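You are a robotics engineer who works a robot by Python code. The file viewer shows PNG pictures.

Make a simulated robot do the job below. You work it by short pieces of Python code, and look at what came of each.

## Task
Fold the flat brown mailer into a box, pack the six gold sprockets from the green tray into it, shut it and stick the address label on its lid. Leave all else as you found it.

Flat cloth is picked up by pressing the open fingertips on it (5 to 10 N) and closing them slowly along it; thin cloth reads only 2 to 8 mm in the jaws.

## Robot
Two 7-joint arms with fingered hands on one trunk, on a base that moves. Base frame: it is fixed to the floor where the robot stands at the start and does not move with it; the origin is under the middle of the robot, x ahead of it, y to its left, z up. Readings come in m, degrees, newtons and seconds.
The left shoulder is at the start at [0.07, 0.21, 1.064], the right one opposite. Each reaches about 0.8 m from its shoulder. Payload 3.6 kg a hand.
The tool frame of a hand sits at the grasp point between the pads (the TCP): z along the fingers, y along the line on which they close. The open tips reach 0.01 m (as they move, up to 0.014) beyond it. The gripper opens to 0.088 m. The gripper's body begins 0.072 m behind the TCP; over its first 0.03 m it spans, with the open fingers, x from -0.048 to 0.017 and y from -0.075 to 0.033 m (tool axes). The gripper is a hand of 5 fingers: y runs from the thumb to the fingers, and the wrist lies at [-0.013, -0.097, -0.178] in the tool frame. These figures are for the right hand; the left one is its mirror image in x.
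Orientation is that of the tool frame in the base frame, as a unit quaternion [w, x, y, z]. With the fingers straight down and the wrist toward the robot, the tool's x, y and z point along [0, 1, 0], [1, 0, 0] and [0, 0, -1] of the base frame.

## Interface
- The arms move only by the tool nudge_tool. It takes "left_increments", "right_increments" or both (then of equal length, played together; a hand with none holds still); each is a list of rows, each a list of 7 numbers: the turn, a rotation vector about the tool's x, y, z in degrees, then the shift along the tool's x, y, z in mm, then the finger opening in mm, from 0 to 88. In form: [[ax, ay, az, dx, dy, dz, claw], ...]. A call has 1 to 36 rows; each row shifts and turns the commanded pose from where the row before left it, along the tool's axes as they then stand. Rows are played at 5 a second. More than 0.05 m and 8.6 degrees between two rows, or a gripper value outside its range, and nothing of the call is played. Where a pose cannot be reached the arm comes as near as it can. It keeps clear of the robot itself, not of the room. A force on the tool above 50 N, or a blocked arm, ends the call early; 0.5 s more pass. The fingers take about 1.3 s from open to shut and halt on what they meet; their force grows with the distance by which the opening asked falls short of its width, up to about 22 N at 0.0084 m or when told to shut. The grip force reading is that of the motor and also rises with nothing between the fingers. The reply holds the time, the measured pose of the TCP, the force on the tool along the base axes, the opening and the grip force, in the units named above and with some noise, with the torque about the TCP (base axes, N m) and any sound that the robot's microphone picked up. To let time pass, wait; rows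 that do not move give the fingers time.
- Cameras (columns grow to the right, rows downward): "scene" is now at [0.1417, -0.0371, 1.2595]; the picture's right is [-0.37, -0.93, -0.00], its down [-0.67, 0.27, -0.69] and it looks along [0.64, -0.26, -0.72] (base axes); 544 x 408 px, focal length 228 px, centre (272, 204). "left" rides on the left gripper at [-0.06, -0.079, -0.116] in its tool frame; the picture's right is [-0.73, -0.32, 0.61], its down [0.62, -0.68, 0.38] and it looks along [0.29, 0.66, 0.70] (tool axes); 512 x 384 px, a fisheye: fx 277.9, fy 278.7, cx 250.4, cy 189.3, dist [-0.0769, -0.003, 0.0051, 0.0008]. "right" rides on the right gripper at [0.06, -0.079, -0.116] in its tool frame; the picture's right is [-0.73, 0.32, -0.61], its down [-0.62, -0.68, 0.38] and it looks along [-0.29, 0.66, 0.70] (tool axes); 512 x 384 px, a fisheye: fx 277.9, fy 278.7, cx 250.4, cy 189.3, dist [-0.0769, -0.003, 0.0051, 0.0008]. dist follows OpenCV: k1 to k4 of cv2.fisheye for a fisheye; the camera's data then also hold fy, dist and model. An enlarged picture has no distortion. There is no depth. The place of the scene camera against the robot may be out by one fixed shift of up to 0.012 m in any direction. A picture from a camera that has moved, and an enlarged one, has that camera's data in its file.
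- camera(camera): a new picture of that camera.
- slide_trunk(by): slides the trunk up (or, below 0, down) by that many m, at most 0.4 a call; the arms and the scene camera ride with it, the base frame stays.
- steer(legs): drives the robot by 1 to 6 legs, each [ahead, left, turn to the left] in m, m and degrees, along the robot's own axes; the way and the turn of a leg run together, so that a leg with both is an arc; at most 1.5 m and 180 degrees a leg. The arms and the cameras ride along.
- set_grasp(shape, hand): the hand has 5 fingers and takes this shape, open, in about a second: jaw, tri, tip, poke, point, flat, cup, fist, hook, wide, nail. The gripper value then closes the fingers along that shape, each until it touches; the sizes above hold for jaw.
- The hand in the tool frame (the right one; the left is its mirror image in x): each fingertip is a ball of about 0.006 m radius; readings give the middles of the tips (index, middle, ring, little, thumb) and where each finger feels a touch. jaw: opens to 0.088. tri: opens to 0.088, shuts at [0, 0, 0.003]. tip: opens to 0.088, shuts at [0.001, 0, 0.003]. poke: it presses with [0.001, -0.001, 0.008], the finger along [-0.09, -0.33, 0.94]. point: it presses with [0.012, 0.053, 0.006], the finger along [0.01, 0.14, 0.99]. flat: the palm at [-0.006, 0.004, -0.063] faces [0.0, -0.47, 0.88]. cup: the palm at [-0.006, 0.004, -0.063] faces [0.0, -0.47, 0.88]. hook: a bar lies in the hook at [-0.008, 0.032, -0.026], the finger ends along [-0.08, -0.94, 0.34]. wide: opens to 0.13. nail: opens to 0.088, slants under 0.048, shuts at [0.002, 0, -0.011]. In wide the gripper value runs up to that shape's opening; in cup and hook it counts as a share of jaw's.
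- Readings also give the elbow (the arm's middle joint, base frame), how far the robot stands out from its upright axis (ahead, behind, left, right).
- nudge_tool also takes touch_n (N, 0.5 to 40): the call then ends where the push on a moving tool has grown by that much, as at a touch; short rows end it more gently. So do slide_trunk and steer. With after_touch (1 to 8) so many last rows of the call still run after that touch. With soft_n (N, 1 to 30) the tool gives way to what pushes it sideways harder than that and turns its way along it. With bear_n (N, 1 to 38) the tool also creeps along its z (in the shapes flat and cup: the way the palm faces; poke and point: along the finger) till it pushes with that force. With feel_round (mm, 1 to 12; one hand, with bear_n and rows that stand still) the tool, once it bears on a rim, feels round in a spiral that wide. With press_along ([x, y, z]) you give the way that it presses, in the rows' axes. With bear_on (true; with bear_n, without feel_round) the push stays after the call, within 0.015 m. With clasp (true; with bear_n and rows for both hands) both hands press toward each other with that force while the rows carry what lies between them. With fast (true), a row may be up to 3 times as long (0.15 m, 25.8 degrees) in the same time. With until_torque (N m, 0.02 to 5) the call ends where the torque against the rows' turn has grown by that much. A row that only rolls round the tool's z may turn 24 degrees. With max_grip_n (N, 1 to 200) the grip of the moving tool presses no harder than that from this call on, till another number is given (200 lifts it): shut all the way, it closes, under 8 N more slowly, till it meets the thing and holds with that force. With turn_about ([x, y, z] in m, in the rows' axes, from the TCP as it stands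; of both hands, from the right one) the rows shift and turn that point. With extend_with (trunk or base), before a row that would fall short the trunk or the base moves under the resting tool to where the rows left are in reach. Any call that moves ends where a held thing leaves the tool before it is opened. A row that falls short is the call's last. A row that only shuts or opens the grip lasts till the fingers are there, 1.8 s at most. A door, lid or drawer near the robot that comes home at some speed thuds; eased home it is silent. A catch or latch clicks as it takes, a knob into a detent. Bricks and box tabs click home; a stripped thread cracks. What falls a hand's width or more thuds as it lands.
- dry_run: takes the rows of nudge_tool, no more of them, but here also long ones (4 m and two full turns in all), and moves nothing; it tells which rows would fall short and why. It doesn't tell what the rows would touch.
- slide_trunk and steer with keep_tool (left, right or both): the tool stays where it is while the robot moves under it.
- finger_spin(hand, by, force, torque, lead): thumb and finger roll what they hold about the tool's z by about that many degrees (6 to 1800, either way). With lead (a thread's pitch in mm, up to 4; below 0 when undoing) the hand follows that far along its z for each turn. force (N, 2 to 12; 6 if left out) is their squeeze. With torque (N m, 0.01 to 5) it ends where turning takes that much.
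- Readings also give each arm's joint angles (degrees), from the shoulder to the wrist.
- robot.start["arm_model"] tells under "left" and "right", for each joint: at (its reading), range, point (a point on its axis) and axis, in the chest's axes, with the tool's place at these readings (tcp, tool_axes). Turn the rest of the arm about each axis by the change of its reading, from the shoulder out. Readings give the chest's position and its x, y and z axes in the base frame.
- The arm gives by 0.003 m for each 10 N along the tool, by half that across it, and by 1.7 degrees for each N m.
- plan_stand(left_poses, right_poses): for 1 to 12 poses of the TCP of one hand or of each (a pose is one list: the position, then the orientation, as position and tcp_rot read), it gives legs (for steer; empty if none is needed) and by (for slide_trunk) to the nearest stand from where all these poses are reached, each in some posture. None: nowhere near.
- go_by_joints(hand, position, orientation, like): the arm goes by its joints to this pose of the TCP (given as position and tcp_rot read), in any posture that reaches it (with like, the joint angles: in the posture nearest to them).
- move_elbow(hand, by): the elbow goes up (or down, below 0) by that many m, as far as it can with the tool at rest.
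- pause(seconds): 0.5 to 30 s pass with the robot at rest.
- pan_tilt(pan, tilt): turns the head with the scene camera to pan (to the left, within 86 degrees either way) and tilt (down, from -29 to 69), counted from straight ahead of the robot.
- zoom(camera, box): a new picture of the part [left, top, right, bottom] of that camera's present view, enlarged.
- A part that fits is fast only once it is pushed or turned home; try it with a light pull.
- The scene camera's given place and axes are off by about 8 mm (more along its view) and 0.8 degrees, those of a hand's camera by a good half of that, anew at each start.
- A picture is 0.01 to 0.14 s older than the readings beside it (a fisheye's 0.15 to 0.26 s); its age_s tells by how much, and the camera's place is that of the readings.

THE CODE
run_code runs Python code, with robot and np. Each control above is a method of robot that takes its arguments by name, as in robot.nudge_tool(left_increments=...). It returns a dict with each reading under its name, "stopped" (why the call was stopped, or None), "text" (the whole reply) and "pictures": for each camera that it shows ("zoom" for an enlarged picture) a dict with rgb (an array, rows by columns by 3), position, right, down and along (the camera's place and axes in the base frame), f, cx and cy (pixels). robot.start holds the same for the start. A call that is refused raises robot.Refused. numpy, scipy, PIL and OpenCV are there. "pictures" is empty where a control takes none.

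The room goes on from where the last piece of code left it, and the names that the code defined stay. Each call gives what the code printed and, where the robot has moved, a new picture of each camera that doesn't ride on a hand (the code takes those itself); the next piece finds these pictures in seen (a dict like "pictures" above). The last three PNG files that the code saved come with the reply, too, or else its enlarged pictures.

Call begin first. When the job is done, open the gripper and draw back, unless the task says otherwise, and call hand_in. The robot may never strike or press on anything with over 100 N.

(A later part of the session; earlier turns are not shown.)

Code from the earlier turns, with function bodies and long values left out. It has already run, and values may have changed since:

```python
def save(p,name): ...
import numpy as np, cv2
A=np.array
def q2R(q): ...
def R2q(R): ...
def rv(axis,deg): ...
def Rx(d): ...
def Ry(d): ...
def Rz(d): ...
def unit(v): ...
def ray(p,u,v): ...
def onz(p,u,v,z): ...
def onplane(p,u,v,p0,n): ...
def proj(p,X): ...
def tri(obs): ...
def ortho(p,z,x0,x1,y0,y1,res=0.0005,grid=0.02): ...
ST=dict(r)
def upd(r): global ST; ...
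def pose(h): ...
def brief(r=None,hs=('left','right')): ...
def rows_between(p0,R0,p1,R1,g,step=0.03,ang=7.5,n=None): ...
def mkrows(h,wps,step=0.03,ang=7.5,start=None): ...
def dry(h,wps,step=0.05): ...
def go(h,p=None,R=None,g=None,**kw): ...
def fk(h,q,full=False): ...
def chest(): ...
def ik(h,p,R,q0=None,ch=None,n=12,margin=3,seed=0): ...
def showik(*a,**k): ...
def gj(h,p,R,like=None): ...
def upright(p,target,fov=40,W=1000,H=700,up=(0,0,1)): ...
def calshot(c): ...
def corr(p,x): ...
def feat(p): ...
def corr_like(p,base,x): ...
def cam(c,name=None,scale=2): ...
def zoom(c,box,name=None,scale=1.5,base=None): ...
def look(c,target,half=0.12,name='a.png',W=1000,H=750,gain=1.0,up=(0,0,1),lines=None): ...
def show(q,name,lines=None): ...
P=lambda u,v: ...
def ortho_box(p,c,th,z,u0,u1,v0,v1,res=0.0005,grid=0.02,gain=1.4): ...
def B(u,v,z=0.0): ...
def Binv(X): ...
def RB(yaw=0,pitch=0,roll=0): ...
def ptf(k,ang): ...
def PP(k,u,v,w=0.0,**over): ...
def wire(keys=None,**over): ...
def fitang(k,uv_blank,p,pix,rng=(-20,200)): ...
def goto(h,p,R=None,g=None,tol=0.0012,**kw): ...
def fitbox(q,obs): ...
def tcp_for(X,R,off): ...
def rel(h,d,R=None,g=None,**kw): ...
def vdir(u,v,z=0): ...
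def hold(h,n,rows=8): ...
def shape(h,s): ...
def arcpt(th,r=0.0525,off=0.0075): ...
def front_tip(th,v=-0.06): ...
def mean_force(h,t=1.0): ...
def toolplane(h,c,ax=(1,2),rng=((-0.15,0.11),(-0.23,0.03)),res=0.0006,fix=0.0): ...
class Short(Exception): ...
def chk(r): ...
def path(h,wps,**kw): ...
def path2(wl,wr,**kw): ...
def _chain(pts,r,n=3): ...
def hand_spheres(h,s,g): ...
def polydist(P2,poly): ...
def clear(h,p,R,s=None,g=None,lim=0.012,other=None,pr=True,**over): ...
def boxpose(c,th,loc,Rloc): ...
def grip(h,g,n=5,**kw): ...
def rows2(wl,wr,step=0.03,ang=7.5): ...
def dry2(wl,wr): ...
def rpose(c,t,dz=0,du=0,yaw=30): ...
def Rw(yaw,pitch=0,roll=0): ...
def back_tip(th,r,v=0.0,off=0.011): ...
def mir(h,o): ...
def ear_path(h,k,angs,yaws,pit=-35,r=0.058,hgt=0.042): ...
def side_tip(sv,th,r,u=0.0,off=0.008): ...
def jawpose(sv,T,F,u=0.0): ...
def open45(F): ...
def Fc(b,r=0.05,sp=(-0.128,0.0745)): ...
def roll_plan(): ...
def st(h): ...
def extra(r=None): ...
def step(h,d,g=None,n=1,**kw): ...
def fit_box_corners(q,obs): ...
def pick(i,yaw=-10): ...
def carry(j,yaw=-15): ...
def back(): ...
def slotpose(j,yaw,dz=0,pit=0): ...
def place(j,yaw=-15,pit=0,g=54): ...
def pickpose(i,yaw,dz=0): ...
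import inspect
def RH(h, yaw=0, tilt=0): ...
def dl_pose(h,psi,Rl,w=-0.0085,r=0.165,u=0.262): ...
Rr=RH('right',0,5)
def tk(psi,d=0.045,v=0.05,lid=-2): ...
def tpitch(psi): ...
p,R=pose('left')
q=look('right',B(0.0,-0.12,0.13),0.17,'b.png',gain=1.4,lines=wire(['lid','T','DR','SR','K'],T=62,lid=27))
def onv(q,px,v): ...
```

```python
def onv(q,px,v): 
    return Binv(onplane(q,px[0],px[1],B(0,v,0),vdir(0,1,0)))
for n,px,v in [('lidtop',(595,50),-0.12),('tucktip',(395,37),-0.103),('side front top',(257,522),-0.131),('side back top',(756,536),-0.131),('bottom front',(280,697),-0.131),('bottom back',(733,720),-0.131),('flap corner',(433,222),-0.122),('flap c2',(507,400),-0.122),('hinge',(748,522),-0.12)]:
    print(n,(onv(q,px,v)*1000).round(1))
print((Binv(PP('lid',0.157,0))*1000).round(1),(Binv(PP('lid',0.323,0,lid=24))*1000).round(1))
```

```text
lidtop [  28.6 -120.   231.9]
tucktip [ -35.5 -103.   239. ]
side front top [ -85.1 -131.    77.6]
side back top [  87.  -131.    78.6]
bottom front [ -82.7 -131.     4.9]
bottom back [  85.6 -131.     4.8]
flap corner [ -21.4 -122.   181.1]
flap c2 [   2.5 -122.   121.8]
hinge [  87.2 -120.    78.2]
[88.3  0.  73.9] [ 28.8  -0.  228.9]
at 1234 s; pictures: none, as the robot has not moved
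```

```python
H0=A([0.0875,0.075]); LL=0.165; LT=0.064
def mech(al,psi):
    a=np.radians(al); b=np.radians(al+psi)
    H=H0+LL*A([-np.sin(a),np.cos(a)]); s=A([np.sin(a),-np.cos(a)]); n=A([np.cos(a),np.sin(a)])
    t=A([-np.sin(b),np.cos(b)]); m=A([np.cos(b),np.sin(b)]); return H,s,n,t,m
def pose_F(al,a,pitch,g,v=0.0,w=0.0075):
    H,s,n,t,m=mech(al,0); F=H+a*s+w*n; R=RB(0,pitch)
    return B(F[0],v,F[1])-R@A([0,g/2000+0.006,0.003]),R,g
def pose_FT(al,psi,d,g,v=0.0,w=0.0075,wt=0.0075):
    H,s,n,t,m=mech(al,psi); T=H+d*t+wt*m; D=g/1000+0.012
    from scipy.optimize import brentq
    a=brentq(lambda a: np.linalg.norm(H+a*s+w*n-T)-D,0.0,0.15); F=H+a*s+w*n
    pit=-np.degrees(np.arctan2(F[1]-T[1],F[0]-T[0])); R=RB(0,pit)
    return (B(T[0],v,T[1])-R@A([0,-(g/2000+0.006),0.002]),R,g),a,pit,H+LT*t,T
for al,psi in [(62,61),(62,70),(62,80),(62,90),(62,101),(67,101),(72,100)]:
    P_,a,pit,E,T=pose_FT(al,psi,0.032,64); print(al,psi,P_[0].round(3),'a',round(a,3),'pitch',round(pit,1),'edge',(E*1000).round(0),'T',(T*1000).round(0))
go('left',A([0.52,-0.02,1.05]),RB(-15,-70),64)
```

```text
62 61 [ 0.57  -0.209  0.941] a 0.047 pitch 3.2 edge [-112.  118.] T [-89. 141.]
62 70 [ 0.572 -0.21   0.938] a 0.049 pitch 0.6 edge [-106.  110.] T [-87. 137.]
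62 80 [ 0.575 -0.21   0.935] a 0.053 pitch -1.7 edge [-98. 102.] T [-84. 132.]
62 90 [ 0.579 -0.21   0.932] a 0.057 pitch -3.3 edge [-88.  96.] T [-80. 128.]
62 101 [ 0.584 -0.21   0.929] a 0.063 pitch -4.1 edge [-77.  91.] T [-75. 124.]
67 101 [ 0.58  -0.21   0.918] a 0.063 pitch -9.1 edge [-78.  77.] T [-78. 110.]
72 100 [ 0.576 -0.21   0.907] a 0.063 pitch -14.0 edge [-78.  63.] T [-81.  95.]
left p [0.5205, -0.0185, 1.0504] q [0.463, 0.666, 0.479, 0.336] F [-0.1, 0.1, -0.3] op 0.0646 gf 0.1
   None ['time: 1235.7', "left joints allow a turn about the tool's z of: [100.0, -90.0]"]
at 1236 s; pictures: scene
```

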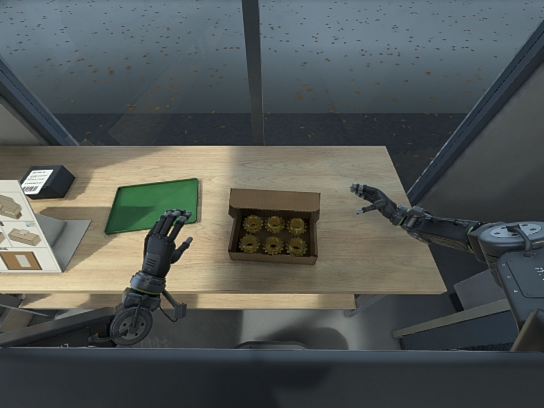

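```python
def pose_T(al,psi,d,pit,g=64,v=0.0,wt=0.0075):
    H,s,n,t,m=mech(al,psi); T=H+d*t+wt*m; R=RB(0,pit)
    return (B(T[0],v,T[1])-R@A([0,-(g/2000+0.006),0.002]),R,g)
seq=[(21,61,-10),(30,63,-10),(40,64,-8),(50,65,-6),(60,66,-5),(61,75,-5),(62,85,-5),(62,95,-5),(62,103,-5),(67,103,-9),(72,101,-14)]
for al,psi,pit in seq:
    P_=pose_T(al,psi,0.032,pit); print(al,psi,P_[0].round(3),end=' '); clear('left',P_[0],P_[1],'jaw',64,lim=0.008,lid=al+3,T=psi)
showik('left',*pose_T(62,85,0.032,-5)[:2],12)
showik('left',A([0.62,-0.05,1.10]),RB(0,-10),12)
```

```text
21 61 [ 0.656 -0.215  1.049]     left thumb-T 1
30 63 [ 0.631 -0.213  1.032]     left thumb-T 1
40 64 [ 0.607 -0.212  1.008]     left thumb-T 1
50 65 [ 0.588 -0.21   0.98 ]     left thumb-T 1
60 66 [ 0.573 -0.21   0.95 ]     left thumb-T 1
61 75 [ 0.574 -0.21   0.942]     left thumb-T 1, middle-lid 6, index-lid 6
62 85 [ 0.577 -0.21   0.935]     left thumb-T 1, middle-lid 3, index-lid 3, ring-lid 6
62 95 [ 0.581 -0.21   0.931]     left thumb-T 0, middle-lid 2, index-lid 2, ring-lid 4
62 103 [ 0.585 -0.21   0.929]     left thumb-T 0, middle-lid 1, index-lid 1, ring-lid 4, thumb-lid 6
67 103 [ 0.581 -0.21   0.917]     left thumb-T 0, middle-lid 0, index-lid 0, ring-lid 3, thumb-lid 5
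72 101 [ 0.577 -0.21   0.906]     left thumb-T 0, middle-lid 0, index-lid 0, ring-lid 3, thumb-lid 6
  q [  89.   11. -130.  114. -152.   73.  -55.] margin 8 elbow [0.52 0.04 1.28]
  q [  87.   12. -128.  114.   27.  -75.  123.] margin 6 elbow [0.51 0.04 1.27]
  q [ -3.  -9. -31. 114. -26. -76.  21.] margin 5 elbow [ 0.22 -0.06  1.01]
  q [ 103.   55. -115.  134. -144.   68.  -89.] margin 10 elbow [0.4  0.24 1.34]
  q [  98.   56. -109.  134.   36.  -70.   88.] margin 10 elbow [0.4  0.24 1.32]
  q [  91.   58. -102.  134. -145.   72.  -96.] margin 9 elbow [0.4  0.24 1.3 ]
  q [ 85.  58. -95. 134.  35. -74.  82.] margin 7 elbow [0.4  0.24 1.29]
at 1236 s; pictures: none, as the robot has not moved
```

```python
print([l for l in ST['text'].split('\n') if l.startswith(('trunk','chest','stands'))])
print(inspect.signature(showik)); 
import types
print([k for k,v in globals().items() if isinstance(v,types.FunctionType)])
```

```text
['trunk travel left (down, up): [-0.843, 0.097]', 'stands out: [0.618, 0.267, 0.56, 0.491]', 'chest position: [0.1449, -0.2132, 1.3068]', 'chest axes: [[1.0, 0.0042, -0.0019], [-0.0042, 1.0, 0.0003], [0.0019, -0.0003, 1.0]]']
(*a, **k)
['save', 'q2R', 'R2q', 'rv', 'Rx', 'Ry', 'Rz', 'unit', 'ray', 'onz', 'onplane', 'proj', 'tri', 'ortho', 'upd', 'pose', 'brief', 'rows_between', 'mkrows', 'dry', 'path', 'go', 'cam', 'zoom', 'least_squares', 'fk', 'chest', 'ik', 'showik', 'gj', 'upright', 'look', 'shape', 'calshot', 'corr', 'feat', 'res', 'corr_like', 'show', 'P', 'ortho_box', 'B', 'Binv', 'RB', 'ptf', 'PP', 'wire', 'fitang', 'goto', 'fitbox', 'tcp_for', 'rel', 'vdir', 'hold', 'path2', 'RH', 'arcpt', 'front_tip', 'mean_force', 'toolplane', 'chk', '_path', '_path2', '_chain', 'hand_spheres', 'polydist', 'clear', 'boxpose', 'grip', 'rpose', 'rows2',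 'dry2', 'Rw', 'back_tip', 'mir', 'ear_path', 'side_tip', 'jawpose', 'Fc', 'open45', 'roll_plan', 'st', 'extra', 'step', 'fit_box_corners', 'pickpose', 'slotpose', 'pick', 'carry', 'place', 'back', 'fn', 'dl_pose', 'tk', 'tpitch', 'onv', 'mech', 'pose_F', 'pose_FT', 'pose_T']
at 1236 s; pictures: none, as the robot has not moved
```

```python
r=upd(robot.slide_trunk(by=0.085,keep_tool='right')); brief(r)
gj('left',A([0.62,-0.03,1.11]),RB(0,-10),like=[85,55,-100,130,30,-68,85])
P0=pose_T(21,61,0.032,-10)
wl=[(P0[0]+A([0,0,0.05]),P0[1],64)]+[pose_T(al,psi,0.032,pit) for al,psi,pit in seq]+[pose_F(80,0.03,-5,64),pose_F(90,0.025,-5,64)]
dry('left',wl)
```

```text
left p [0.5194, -0.0178, 1.0839] q [0.464, 0.665, 0.479, 0.336] F [-0.6, 0.4, -0.1] op 0.0646 gf 0.1
right p [0.6996, -0.4698, 0.9278] q [-0.462, 0.535, 0.507, 0.492] F [0.4, -0.6, 0.6] op 0.0856 gf 0.1
   None ['time: 1237.0', 'right hand out of reach, approached as far as the arm can: row 1']
left p [0.6198, -0.0297, 1.1097] q [0.064, 0.725, 0.683, 0.061] F [-0.1, -0.8, 0.9] op 0.0646 gf 0.1
   None ['time: 1240.1']
[81.2, 62.2, -96.3, 133.7, 30.3, -69.6, 80.7] [0.3759, 0.2574, 1.3154]
every row is in reach
left fingertips at the last pose, as now bent (base frame): [[0.568, -0.215, 0.883], [0.569, -0.201, 0.883], [0.569, -0.187, 0.886], [0.57, -0.174, 0.898], [0.492, -0.205, 0.877]]
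at 1240 s; pictures: scene
```

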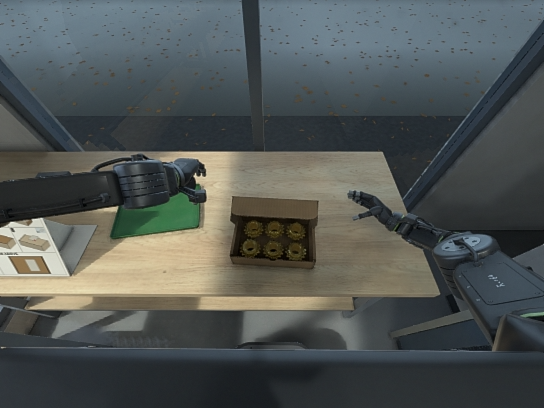

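```python
path('left',[(P0[0]+A([0,0,0.05]),P0[1],64),(P0[0]+A([0,0,0.008]),P0[1],64)])
for al,psi,pit in seq[:5]:
    r=go('left',*pose_T(al,psi,0.032,pit),quiet=True,step=0.008,ang=4,touch_n=7); print(al,psi,end=' '); st('left')
    if r['stopped']: break
def side(name='b.png',half=0.12,tgt=(-0.03,-0.12,0.11),**kw):
    return look('right',B(*tgt),half,name,gain=1.4,lines=wire(['lid','T','DR','SR','F'],**kw) if kw else None)
q=side(T=66,lid=63)
q1=look('scene',B(-0.02,0,0.1),0.18,'a.png',gain=1.3)
```

```text
left p [0.6559, -0.2158, 1.0584] q [0.063, 0.725, 0.683, 0.06] F [0.4, -0.6, -0.4] op 0.0646 gf 0.2
   None ['time: 1243.0', "left joints allow a turn about the tool's z of: [70.0, -110.0]"]
21 61 F [-1.5, -0.3, 1.1] op 0.0649 gf 0.1 touch [None, None, None, None, [-8, -4, 233]] [] None
30 63 F [-0.4, 0.3, 2.6] op 0.0625 gf 0.0 touch [None, None, None, None, [-30, -2, 216]] [] None
40 64 F [0.5, -1.0, 1.9] op 0.0637 gf 0.1 touch [None, None, None, None, [-52, -3, 194]] [] None
50 65 F [0.1, -0.7, 2.1] op 0.063 gf 0.1 touch [None, None, None, None, [-70, -1, 169]] [] None
60 66 F [-0.3, 0.1, 1.4] op 0.0665 gf 0.1 touch [None, None, None, None, [-82, 0, 140]] [] None
at 1252 s; pictures: scene, b.png, a.png
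```

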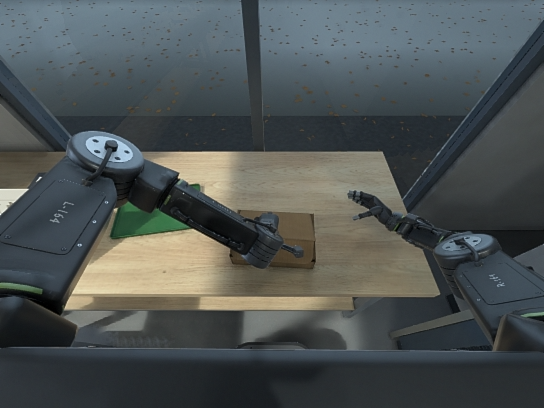

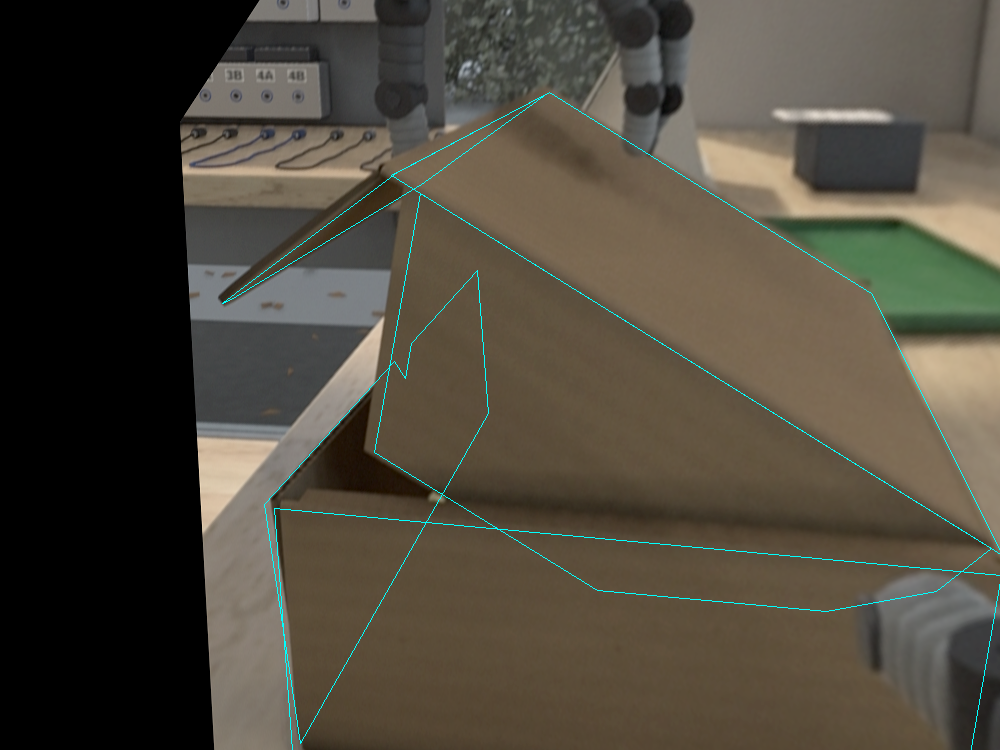

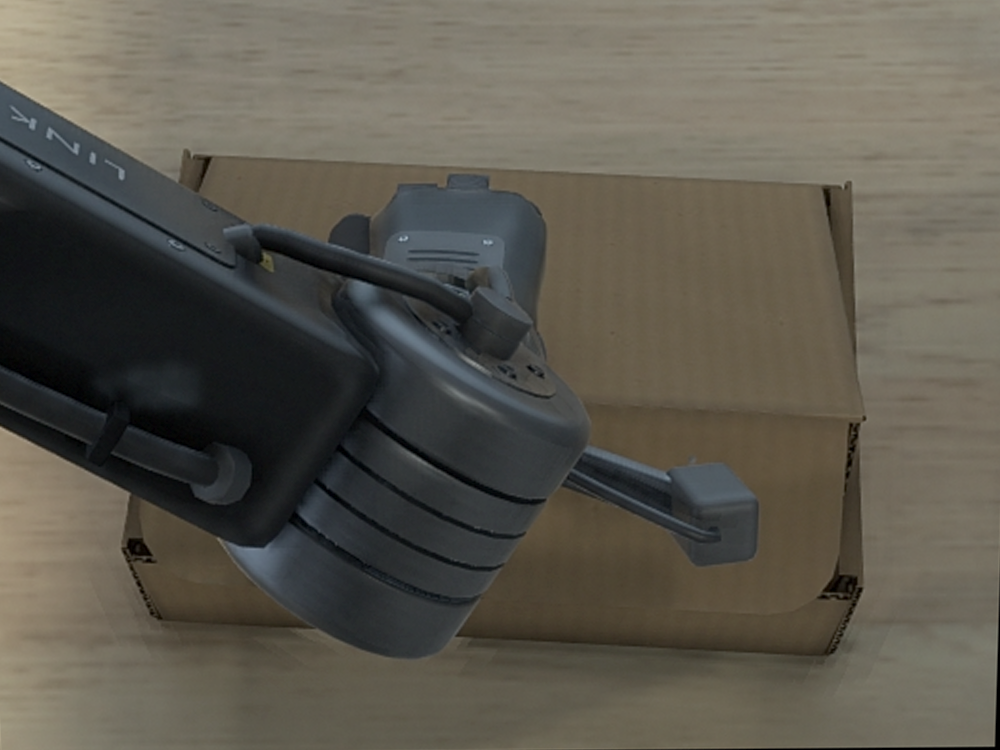

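```python
go('right',A([0.62,-0.465,0.93]),Rr,88,quiet=True)
for al,psi,pit in [(60,75,-5),(60,85,-5),(60,95,-5),(60,103,-4)]:
    r=go('left',*pose_T(al,psi,0.032,pit),quiet=True,step=0.004,ang=4,touch_n=9); print(al,psi,end=' '); st('left')
    if r['stopped']: break
q=side(half=0.09,tgt=(-0.06,-0.12,0.105),T=101,lid=63)
```

```text
60 75 F [-1.3, 0.4, 1.8] op 0.0637 gf 0.1 touch [None, None, None, None, [-84, -1, 136]] [] None
60 85 F [-4.2, 0.1, 2.1] op 0.0659 gf 0.1 touch [None, None, None, None, [-80, 0, 133]] [] None
60 95 F [-5.8, 1.3, 3.2] op 0.0624 gf 0.1 touch [None, None, None, None, [-74, 0, 131]] [] None
60 103 F [-7.3, 1.1, 3.2] op 0.0638 gf 0.1 touch [None, None, None, None, [-67, 1, 126]] [] None
at 1257 s; pictures: scene, b.png
```

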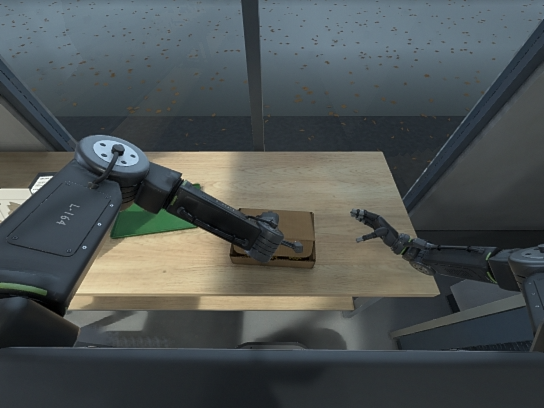

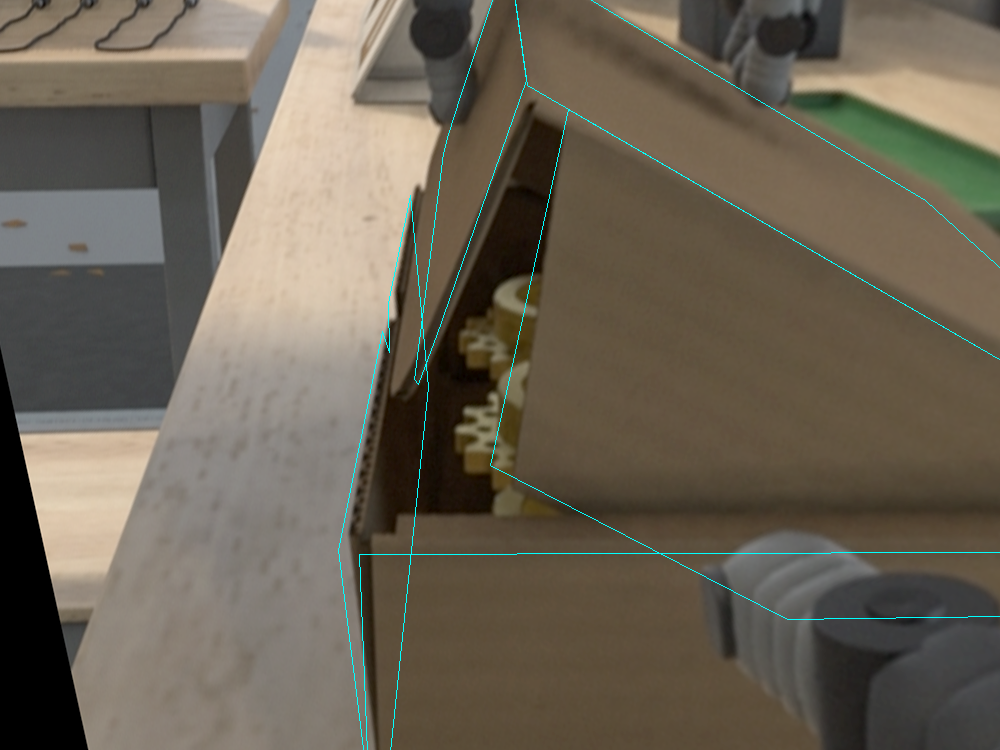

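```python
for n,px,v in [('lidtop',(530,92),-0.12),('tucktip outer',(394,394),-0.098),('tucktip inner',(405,397),-0.1),('front top outer',(352,530),-0.128),('front top inner',(364,532),-0.128),('notch',(390,322),-0.011),('far',(417,187),0.128)]:
    print(n,(onv(q,px,v)*1000).round(1))
q1=look('scene',B(-0.08,-0.07,0.08),0.07,'a.png',gain=1.3)
q2=look('left',B(-0.08,0.0,0.08),0.12,'c.png',gain=1.3)
```

```text
lidtop [ -55.  -120.   155.8]
tucktip outer [-80.8 -98.   92.3]
tucktip inner [ -78.5 -100.    92.4]
front top outer [ -86.9 -128.    78. ]
front top inner [ -84.8 -128.    77.5]
notch [-87.6 -11.   76.4]
far [-87.1 128.   76.8]
at 1257 s; pictures: a.png, c.png
```

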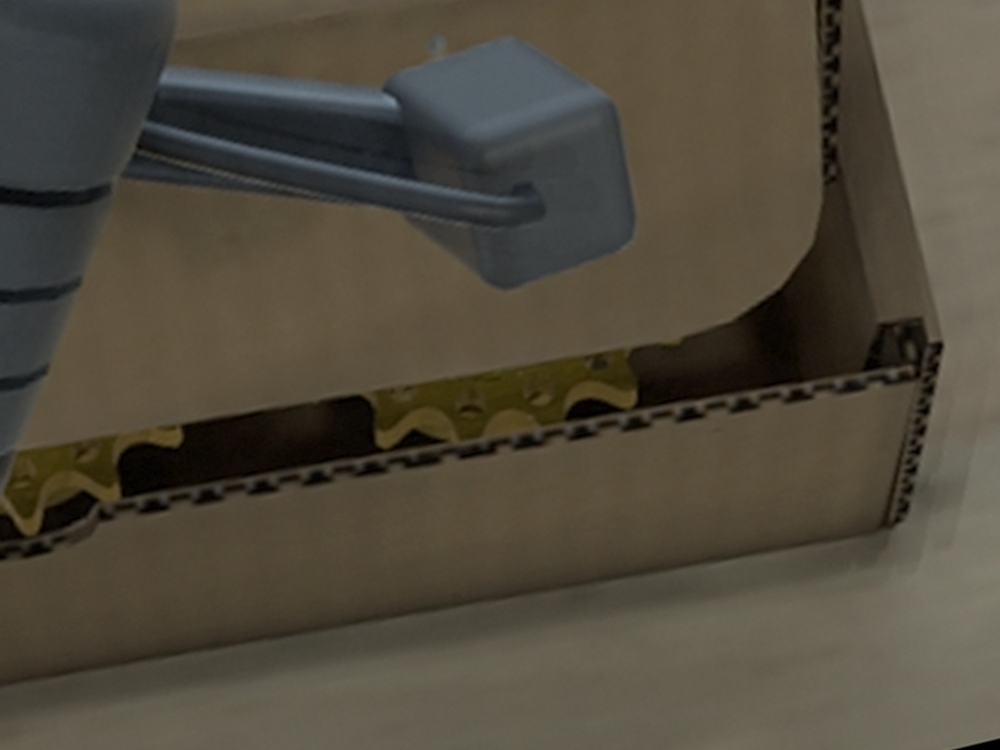

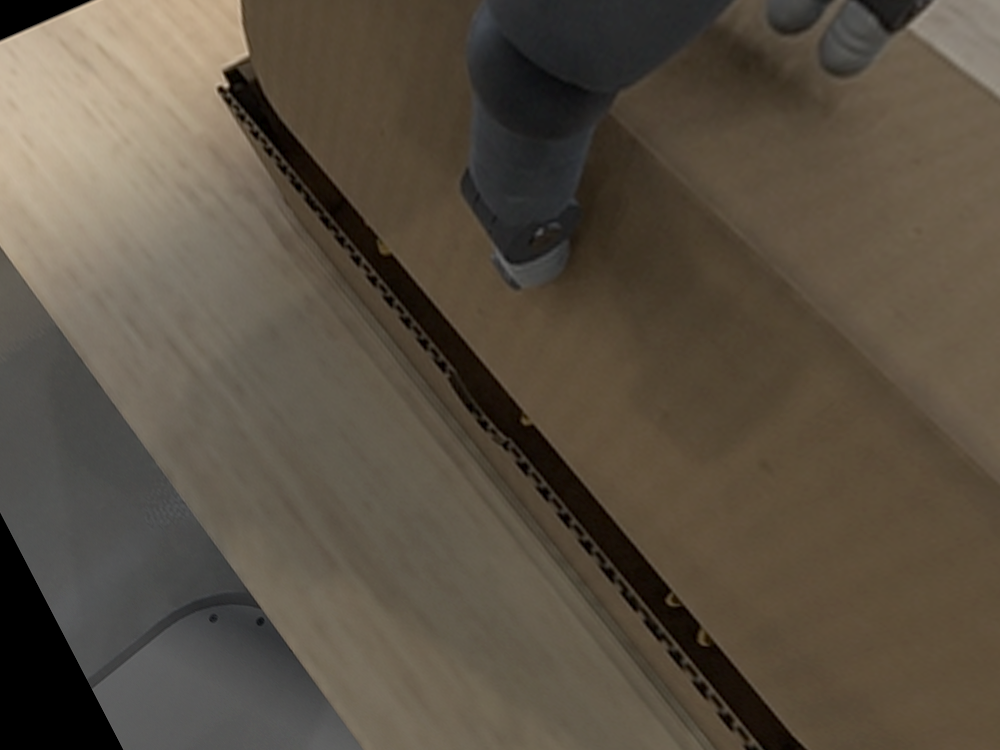

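```python
for al,psi,pit in [(62.5,104,-6),(65,104,-8),(67.5,104,-10),(70.5,102,-13)]:
    r=go('left',*pose_T(al,psi,0.032,pit),quiet=True,step=0.003,ang=3,touch_n=5); print(al,psi,end=' '); st('left')
    if r['stopped']: break
q=side(half=0.09,tgt=(-0.06,-0.12,0.09),T=99,lid=73)
q2=look('left',B(-0.08,0.0,0.08),0.12,'c.png',gain=1.3)
```

```text
62.5 104 F [-4.5, 1.0, 2.9] op 0.0643 gf 0.1 touch [None, None, None, None, [-70, -1, 121]] [] None
65 104 F [-4.9, -0.3, 2.3] op 0.0628 gf 0.0 touch [None, None, None, None, [-70, 1, 114]] [] None
67.5 104 F [-4.2, 0.9, 1.6] op 0.0627 gf 0.0 touch [None, None, None, None, [-71, -1, 105]] [] None
70.5 102 F [-3.4, 0.4, 1.6] op 0.0623 gf 0.1 touch [None, None, None, None, [-75, -1, 97]] [] None
at 1262 s; pictures: scene, b.png, c.png
```

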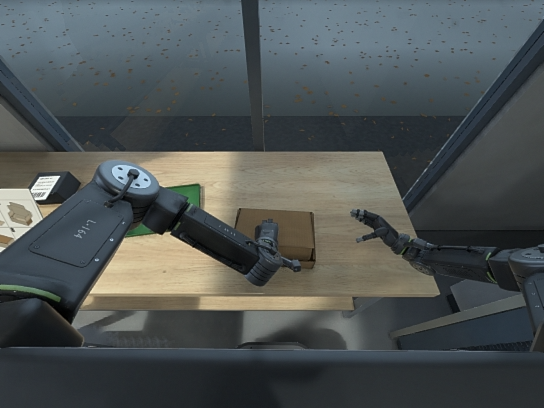

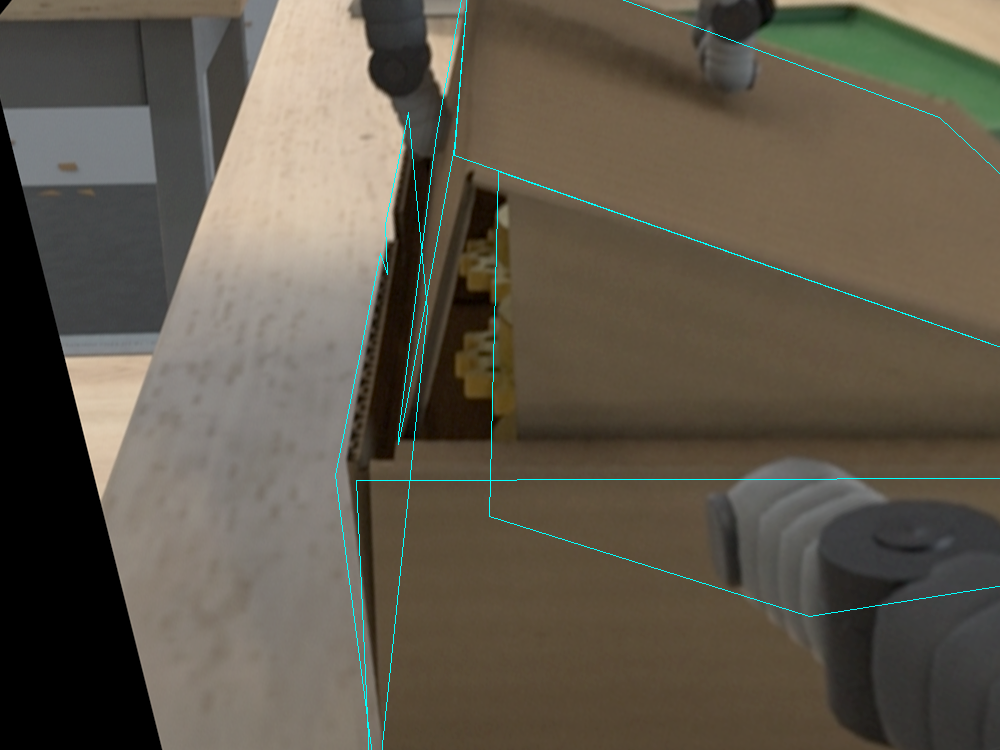

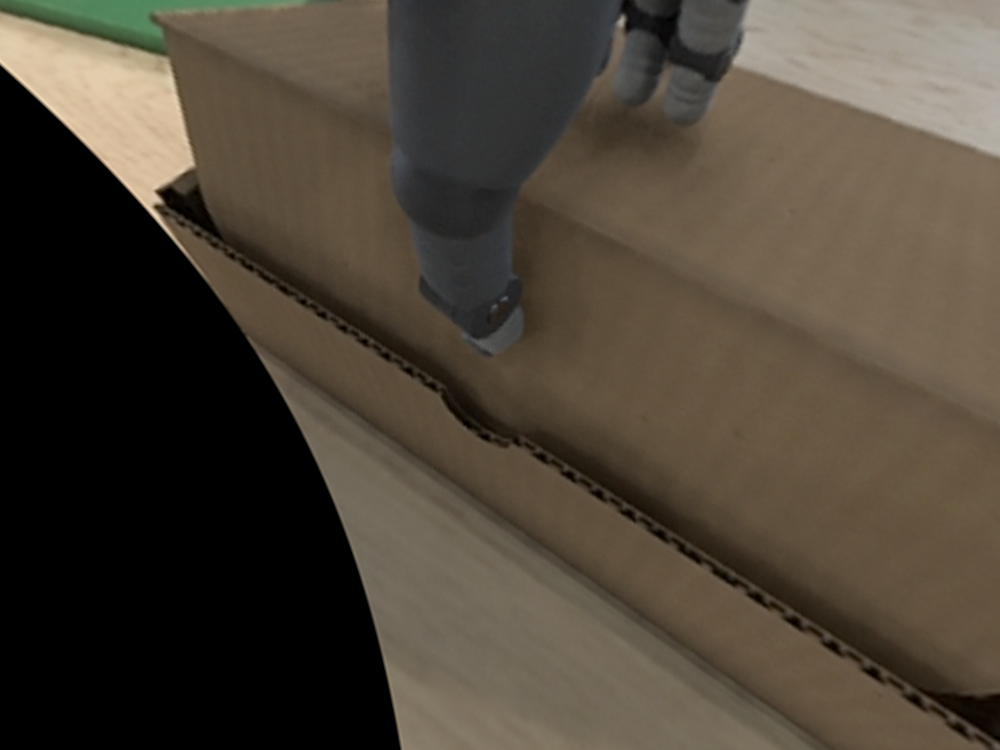

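```python
for al,a,pit in [(72.5,0.055,-13),(74,0.042,-11),(77,0.033,-9),(81,0.03,-8),(85,0.03,-7)]:
    r=go('left',*pose_F(al,a,pit,64),quiet=True,step=0.003,ang=3,touch_n=8); print(al,a,end=' '); st('left')
    if r['stopped']: break
q=side(half=0.09,tgt=(-0.06,-0.12,0.08))
q2=look('left',B(-0.07,0.0,0.08),0.12,'c.png',gain=1.3)
```

```text
72.5 0.055 F [-0.9, 0.1, 0.7] op 0.0606 gf 0.0 touch [] [] None
74 0.042 F [1.8, 1.2, 1.8] op 0.0627 gf 0.1 touch [[-29, -6, 113], [-24, 9, 112], None, None, None] [] None
77 0.033 F [1.7, -0.4, 1.9] op 0.0611 gf 0.1 touch [None, [-40, 8, 105], None, None, None] [] None
81 0.03 F [0.8, -0.7, 1.4] op 0.0611 gf 0.1 touch [None, [-44, 9, 97], None, None, None] [] None
85 0.03 F [-0.3, 0.6, 1.1] op 0.0611 gf 0.0 touch [None, [-45, 9, 87], None, None, None] [] None
at 1269 s; pictures: scene, b.png, c.png
```

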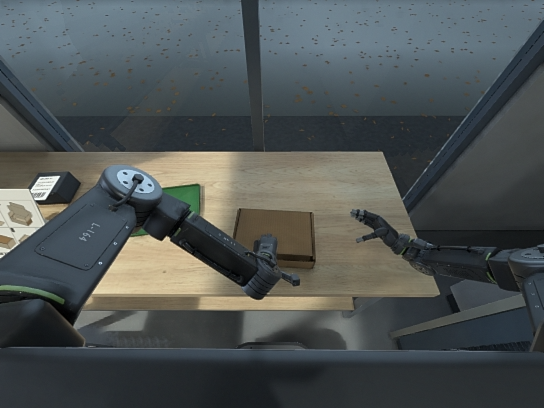

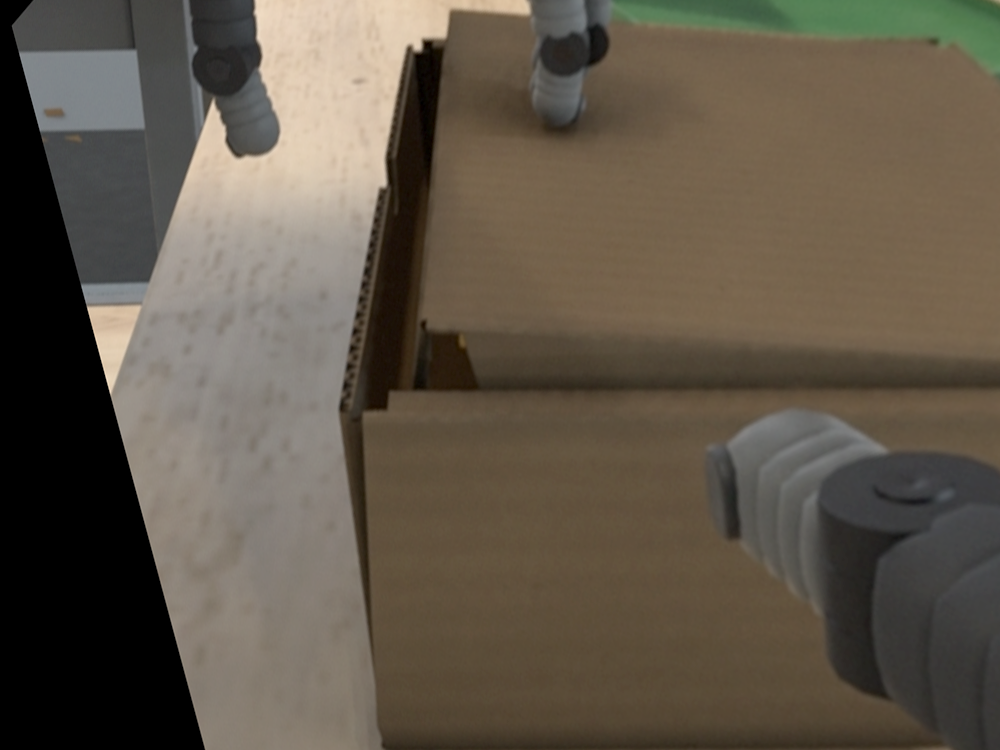

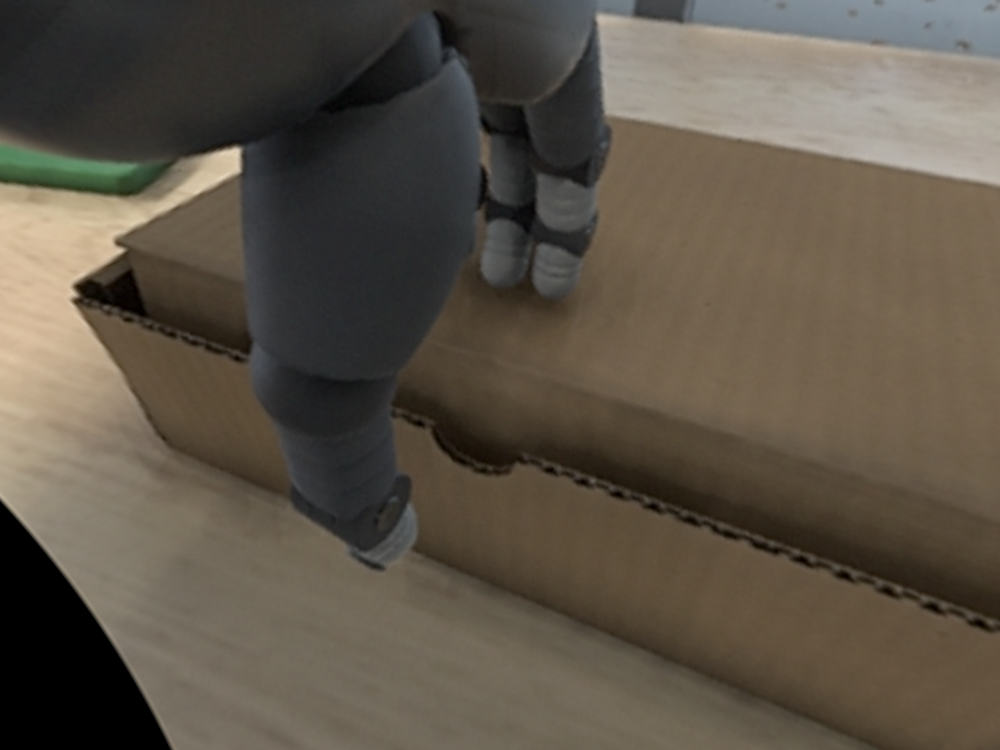

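```python
for al,a,pit in [(87,0.03,-7),(88.5,0.03,-7),(90,0.03,-7),(91,0.03,-7)]:
    r=go('left',*pose_F(al,a,pit,64),quiet=True,step=0.002,ang=3,touch_n=7); print(al,a,end=' '); st('left')
    if r['stopped'] or r['left_force'][2]>8: break
q=side(half=0.09,tgt=(-0.06,-0.12,0.08))
q2=look('left',B(-0.07,0.0,0.08),0.12,'c.png',gain=1.3)
```

```text
87 0.03 F [0.7, 0.8, 1.6] op 0.0617 gf 0.0 touch [None, [-45, 7, 80], None, None, None] [] None
88.5 0.03 F [0.1, 0.5, 1.8] op 0.0617 gf 0.0 touch [None, [-45, 9, 82], None, None, None] [] None
90 0.03 F [0.1, -0.6, 1.5] op 0.0613 gf 0.0 touch [None, [-47, 7, 75], None, None, None] [] None
91 0.03 F [-0.4, 0.4, 1.9] op 0.0609 gf 0.1 touch [None, [-46, 7, 74], None, None, None] [] None
at 1273 s; pictures: scene, b.png, c.png
```

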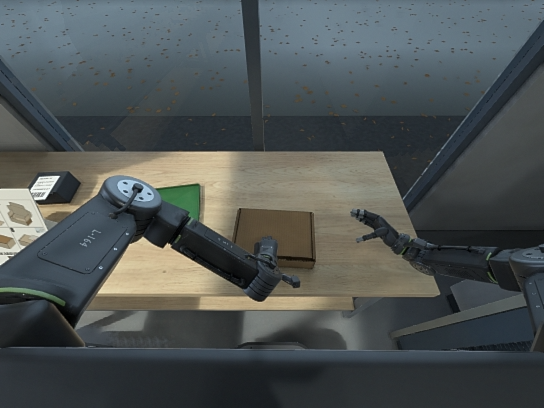

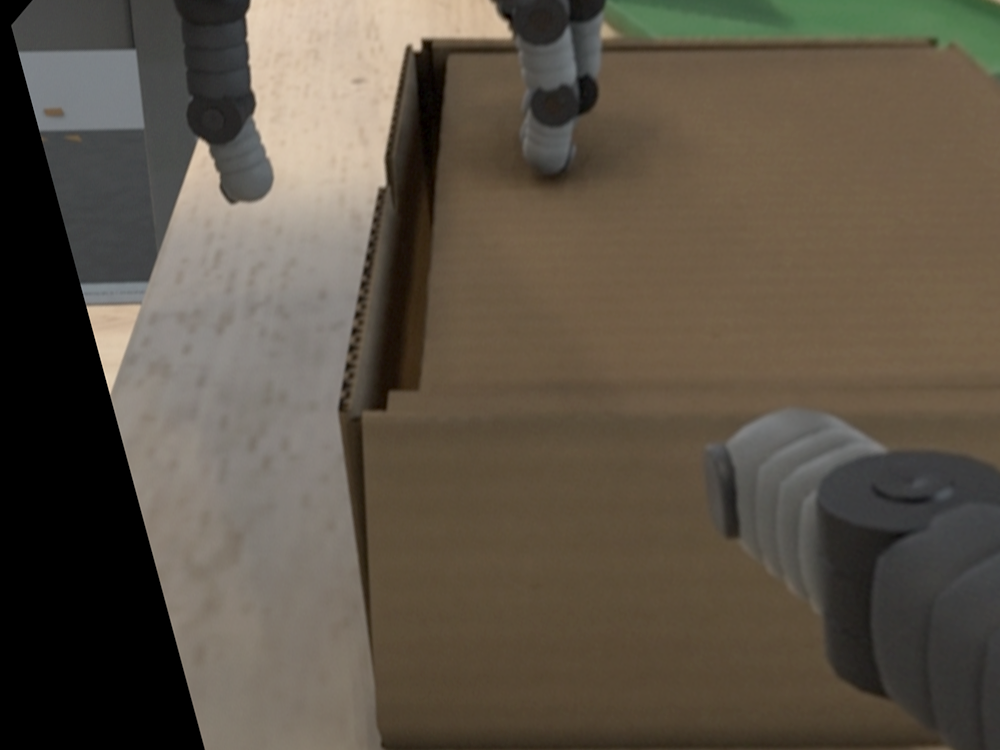

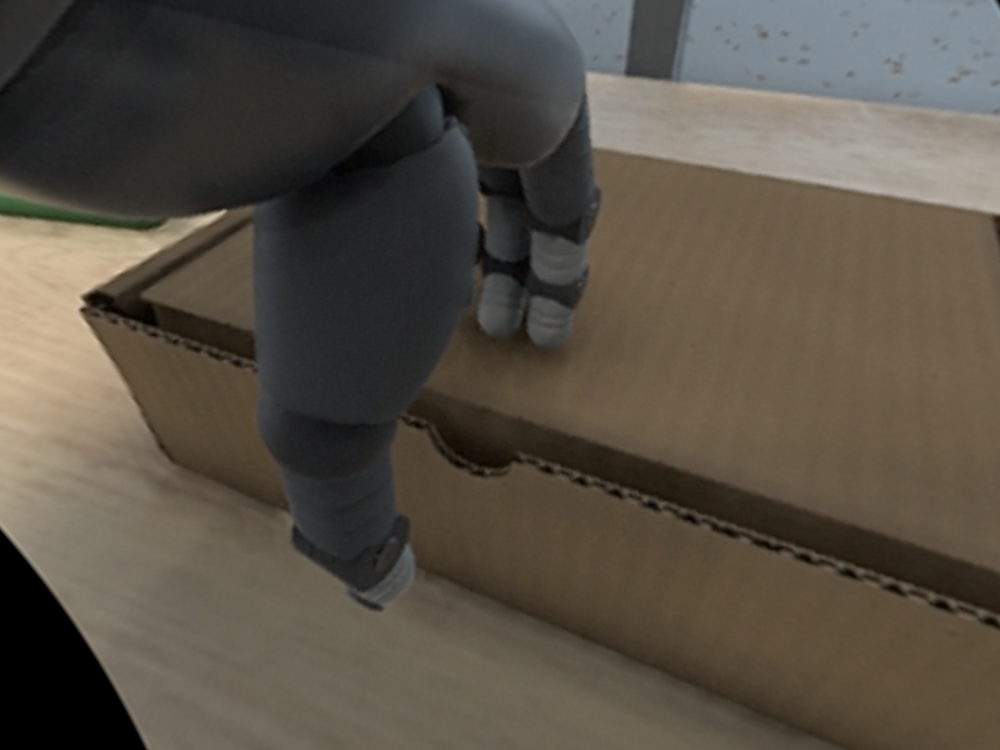

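```python
for al,a,pit in [(92,0.03,-7),(93,0.03,-7),(94,0.03,-7),(95,0.03,-7)]:
    r=go('left',*pose_F(al,a,pit,64),quiet=True,step=0.001,ang=3,touch_n=5); print(al,a,end=' '); st('left')
    if r['stopped'] or r['left_force'][2]>5: break
print(extra())
for al in [91,89,87,84,80,72]:
    r=go('left',*pose_F(al,0.03,-7,64),quiet=True,step=0.003,ang=3); print(al,end=' '); st('left')
q=side(half=0.09,tgt=(-0.06,-0.12,0.08))
q2=look('left',B(-0.07,0.0,0.08),0.12,'c.png',gain=1.3)
```

```text
92 0.03 F [-0.9, 0.0, 3.8] op 0.0612 gf 0.1 touch [None, [-46, 7, 71], None, None, None] [] None
93 0.03 F [-1.4, 0.7, 4.3] op 0.0611 gf 0.0 touch [None, [-47, 8, 72], None, None, None] [] stopped in row 5 (left hand): the force on the tool changed by as much as was asked; the commanded pose now lies on the row's line, as far along as the tool got
["stopped in row 5 (left hand): the force on the tool changed by as much as was asked; the commanded pose now lies on the row's line, as far along as the tool got"]
91 F [-0.2, 0.2, 3.6] op 0.0614 gf 0.1 touch [None, [-47, 8, 73], None, None, None] [] None
89 F [0.3, -0.4, -0.1] op 0.0613 gf 0.1 touch [] [] None
87 F [0.0, 0.6, 0.4] op 0.061 gf 0.1 touch [] [] None
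84 F [-0.5, 1.0, 0.1] op 0.061 gf 0.1 touch [] [] None
80 F [0.3, 0.2, 0.1] op 0.061 gf 0.0 touch [] [] None
72 F [-0.1, 0.3, -0.5] op 0.061 gf 0.1 touch [] [] None
at 1282 s; pictures: scene, b.png, c.png
```

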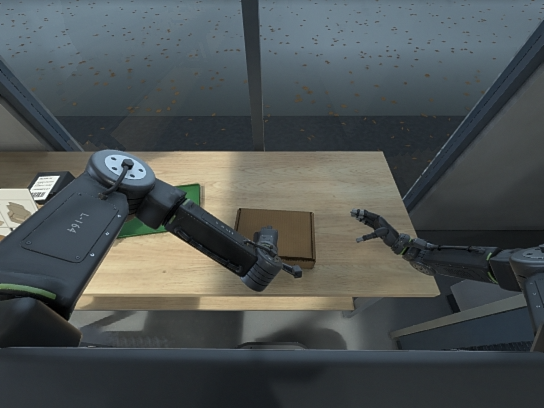

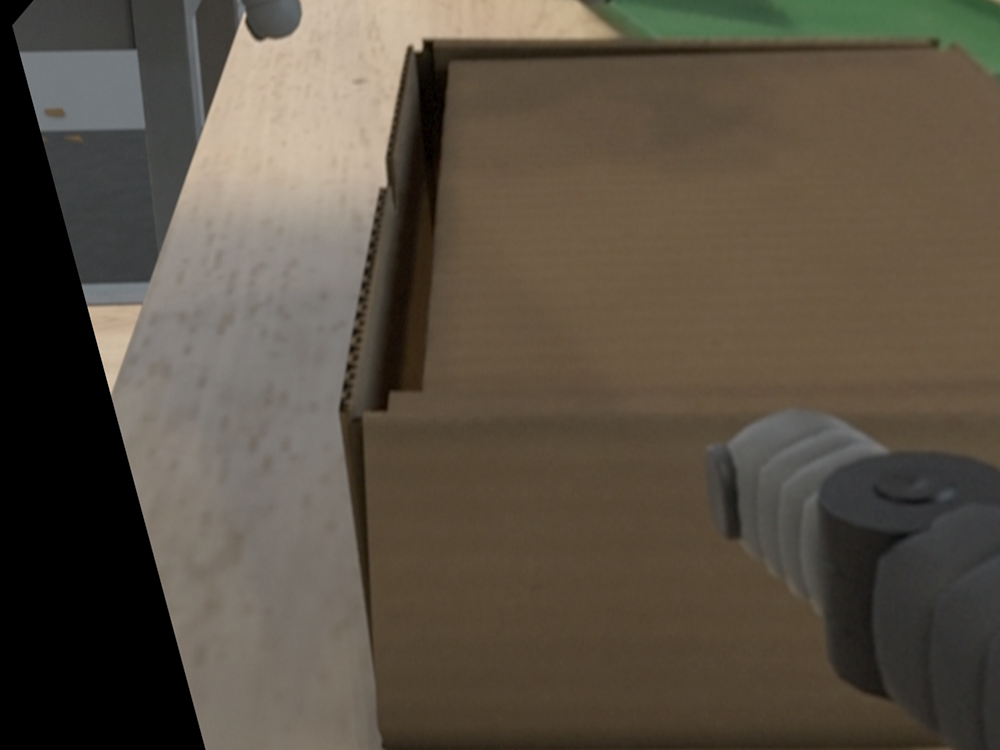

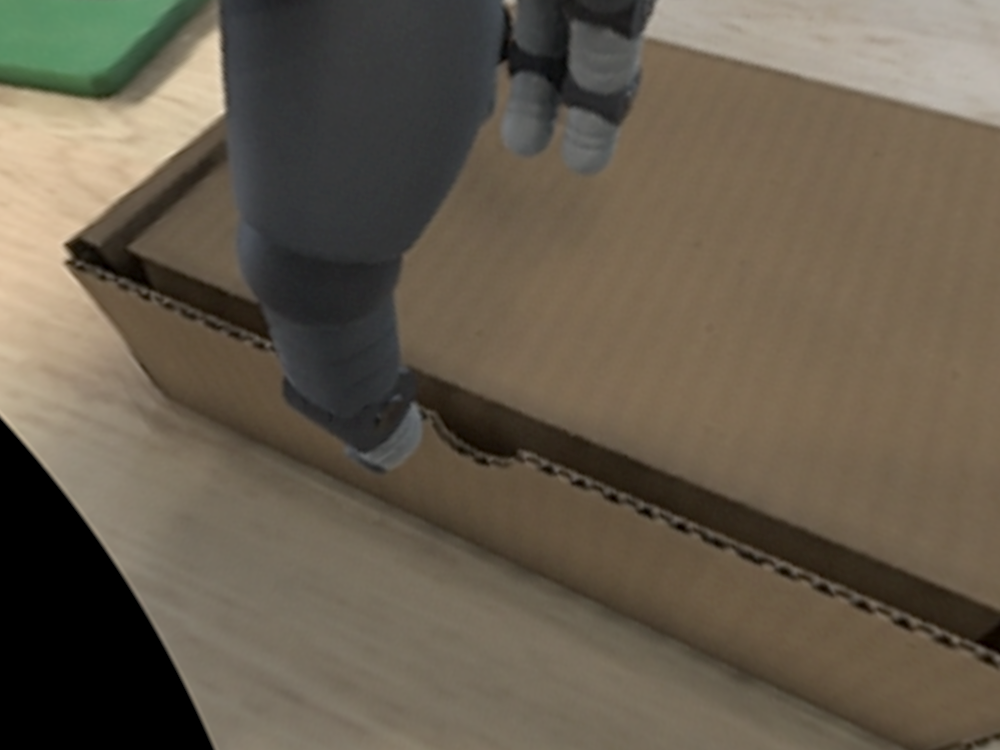

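```python
go('left',A([0.60,-0.10,1.02]),RB(0,-15),64,quiet=True)
go('right',A([0.58,-0.52,1.05]),Rr,88,quiet=True)
go('left',A([0.62,0.0,1.0]),RB(0,-25),64)
q=look('scene',B(0,0,0.075),0.2,'a.png')
r=upd(robot.pan_tilt(pan=50,tilt=40))
p=cam('scene'); save(p['rgb'],'b.png') if False else None
from PIL import Image
Image.fromarray(p['rgb']).resize((1088,816),Image.LANCZOS).save('b.png')
print(ST['text'])
```

```text
left p [0.6191, -0.0011, 0.9992] q [0.158, 0.712, 0.668, 0.15] F [0.6, 0.2, -0.4] op 0.061 gf 0.0
   None ['time: 1287.3', "left joints allow a turn about the tool's z of: [280.0, -20.0]"]
time: 1288.9
left_position: [0.6193, -0.0018, 0.999]
left_tcp_rot: [0.158, 0.712, 0.668, 0.149]
left_force: [0.3, 0.2, -1.2]
left_wrist_torque: [0.01, 0.01, 0.01]
left_opening: 0.061
left_gripper_force: 0.0
left_shape: jaw
left_fingertips: [[-0.0047, 0.0378, 0.0026], [0.0089, 0.038, 0.0027], [0.0232, 0.0386, 0.0], [0.0354, 0.039, -0.0117], [-0.0007, -0.0381, 0.0017]]
left_joint angles: [76.8, 59.6, -124.0, 124.5, -17.8, -62.9, 112.7]
left_elbow: [0.3752, 0.2512, 1.2855]
right_position: [0.5788, -0.5198, 1.0484]
right_tcp_rot: [-0.464, 0.537, 0.505, 0.491]
right_force: [0.4, 0.3, 0.5]
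right_wrist_torque: [0.03, 0.0, -0.03]
right_opening: 0.0856
right_gripper_force: 0.1
right_shape: jaw
right_fingertips: [[0.0043, 0.0483, 0.0025], [-0.0087, 0.0494, 0.0032], [-0.0232, 0.0502, -0.0001], [-0.0365, 0.0482, -0.0154], [0.0005, -0.0488, 0.0017]]
right_joint angles: [67.0, 76.1, -121.3, 88.2, 43.6, 56.2, 109.2]
right_elbow: [0.2992, -0.7166, 1.2886]
trunk travel left (down, up): [-0.876, 0.064]
robot x, y, heading: [0.1414, -0.2108, 0.1]
stands out: [0.526, 0.267, 0.535, 0.569]
chest position: [0.1445, -0.2142, 1.3408]
chest axes: [[1.0, 0.0042, -0.0021], [-0.0042, 1.0, 0.0005], [0.0021, -0.0005, 1.0]]
head pan, tilt: [50.0, 40.0]
at 1289 s; pictures: scene, a.png, b.png
```

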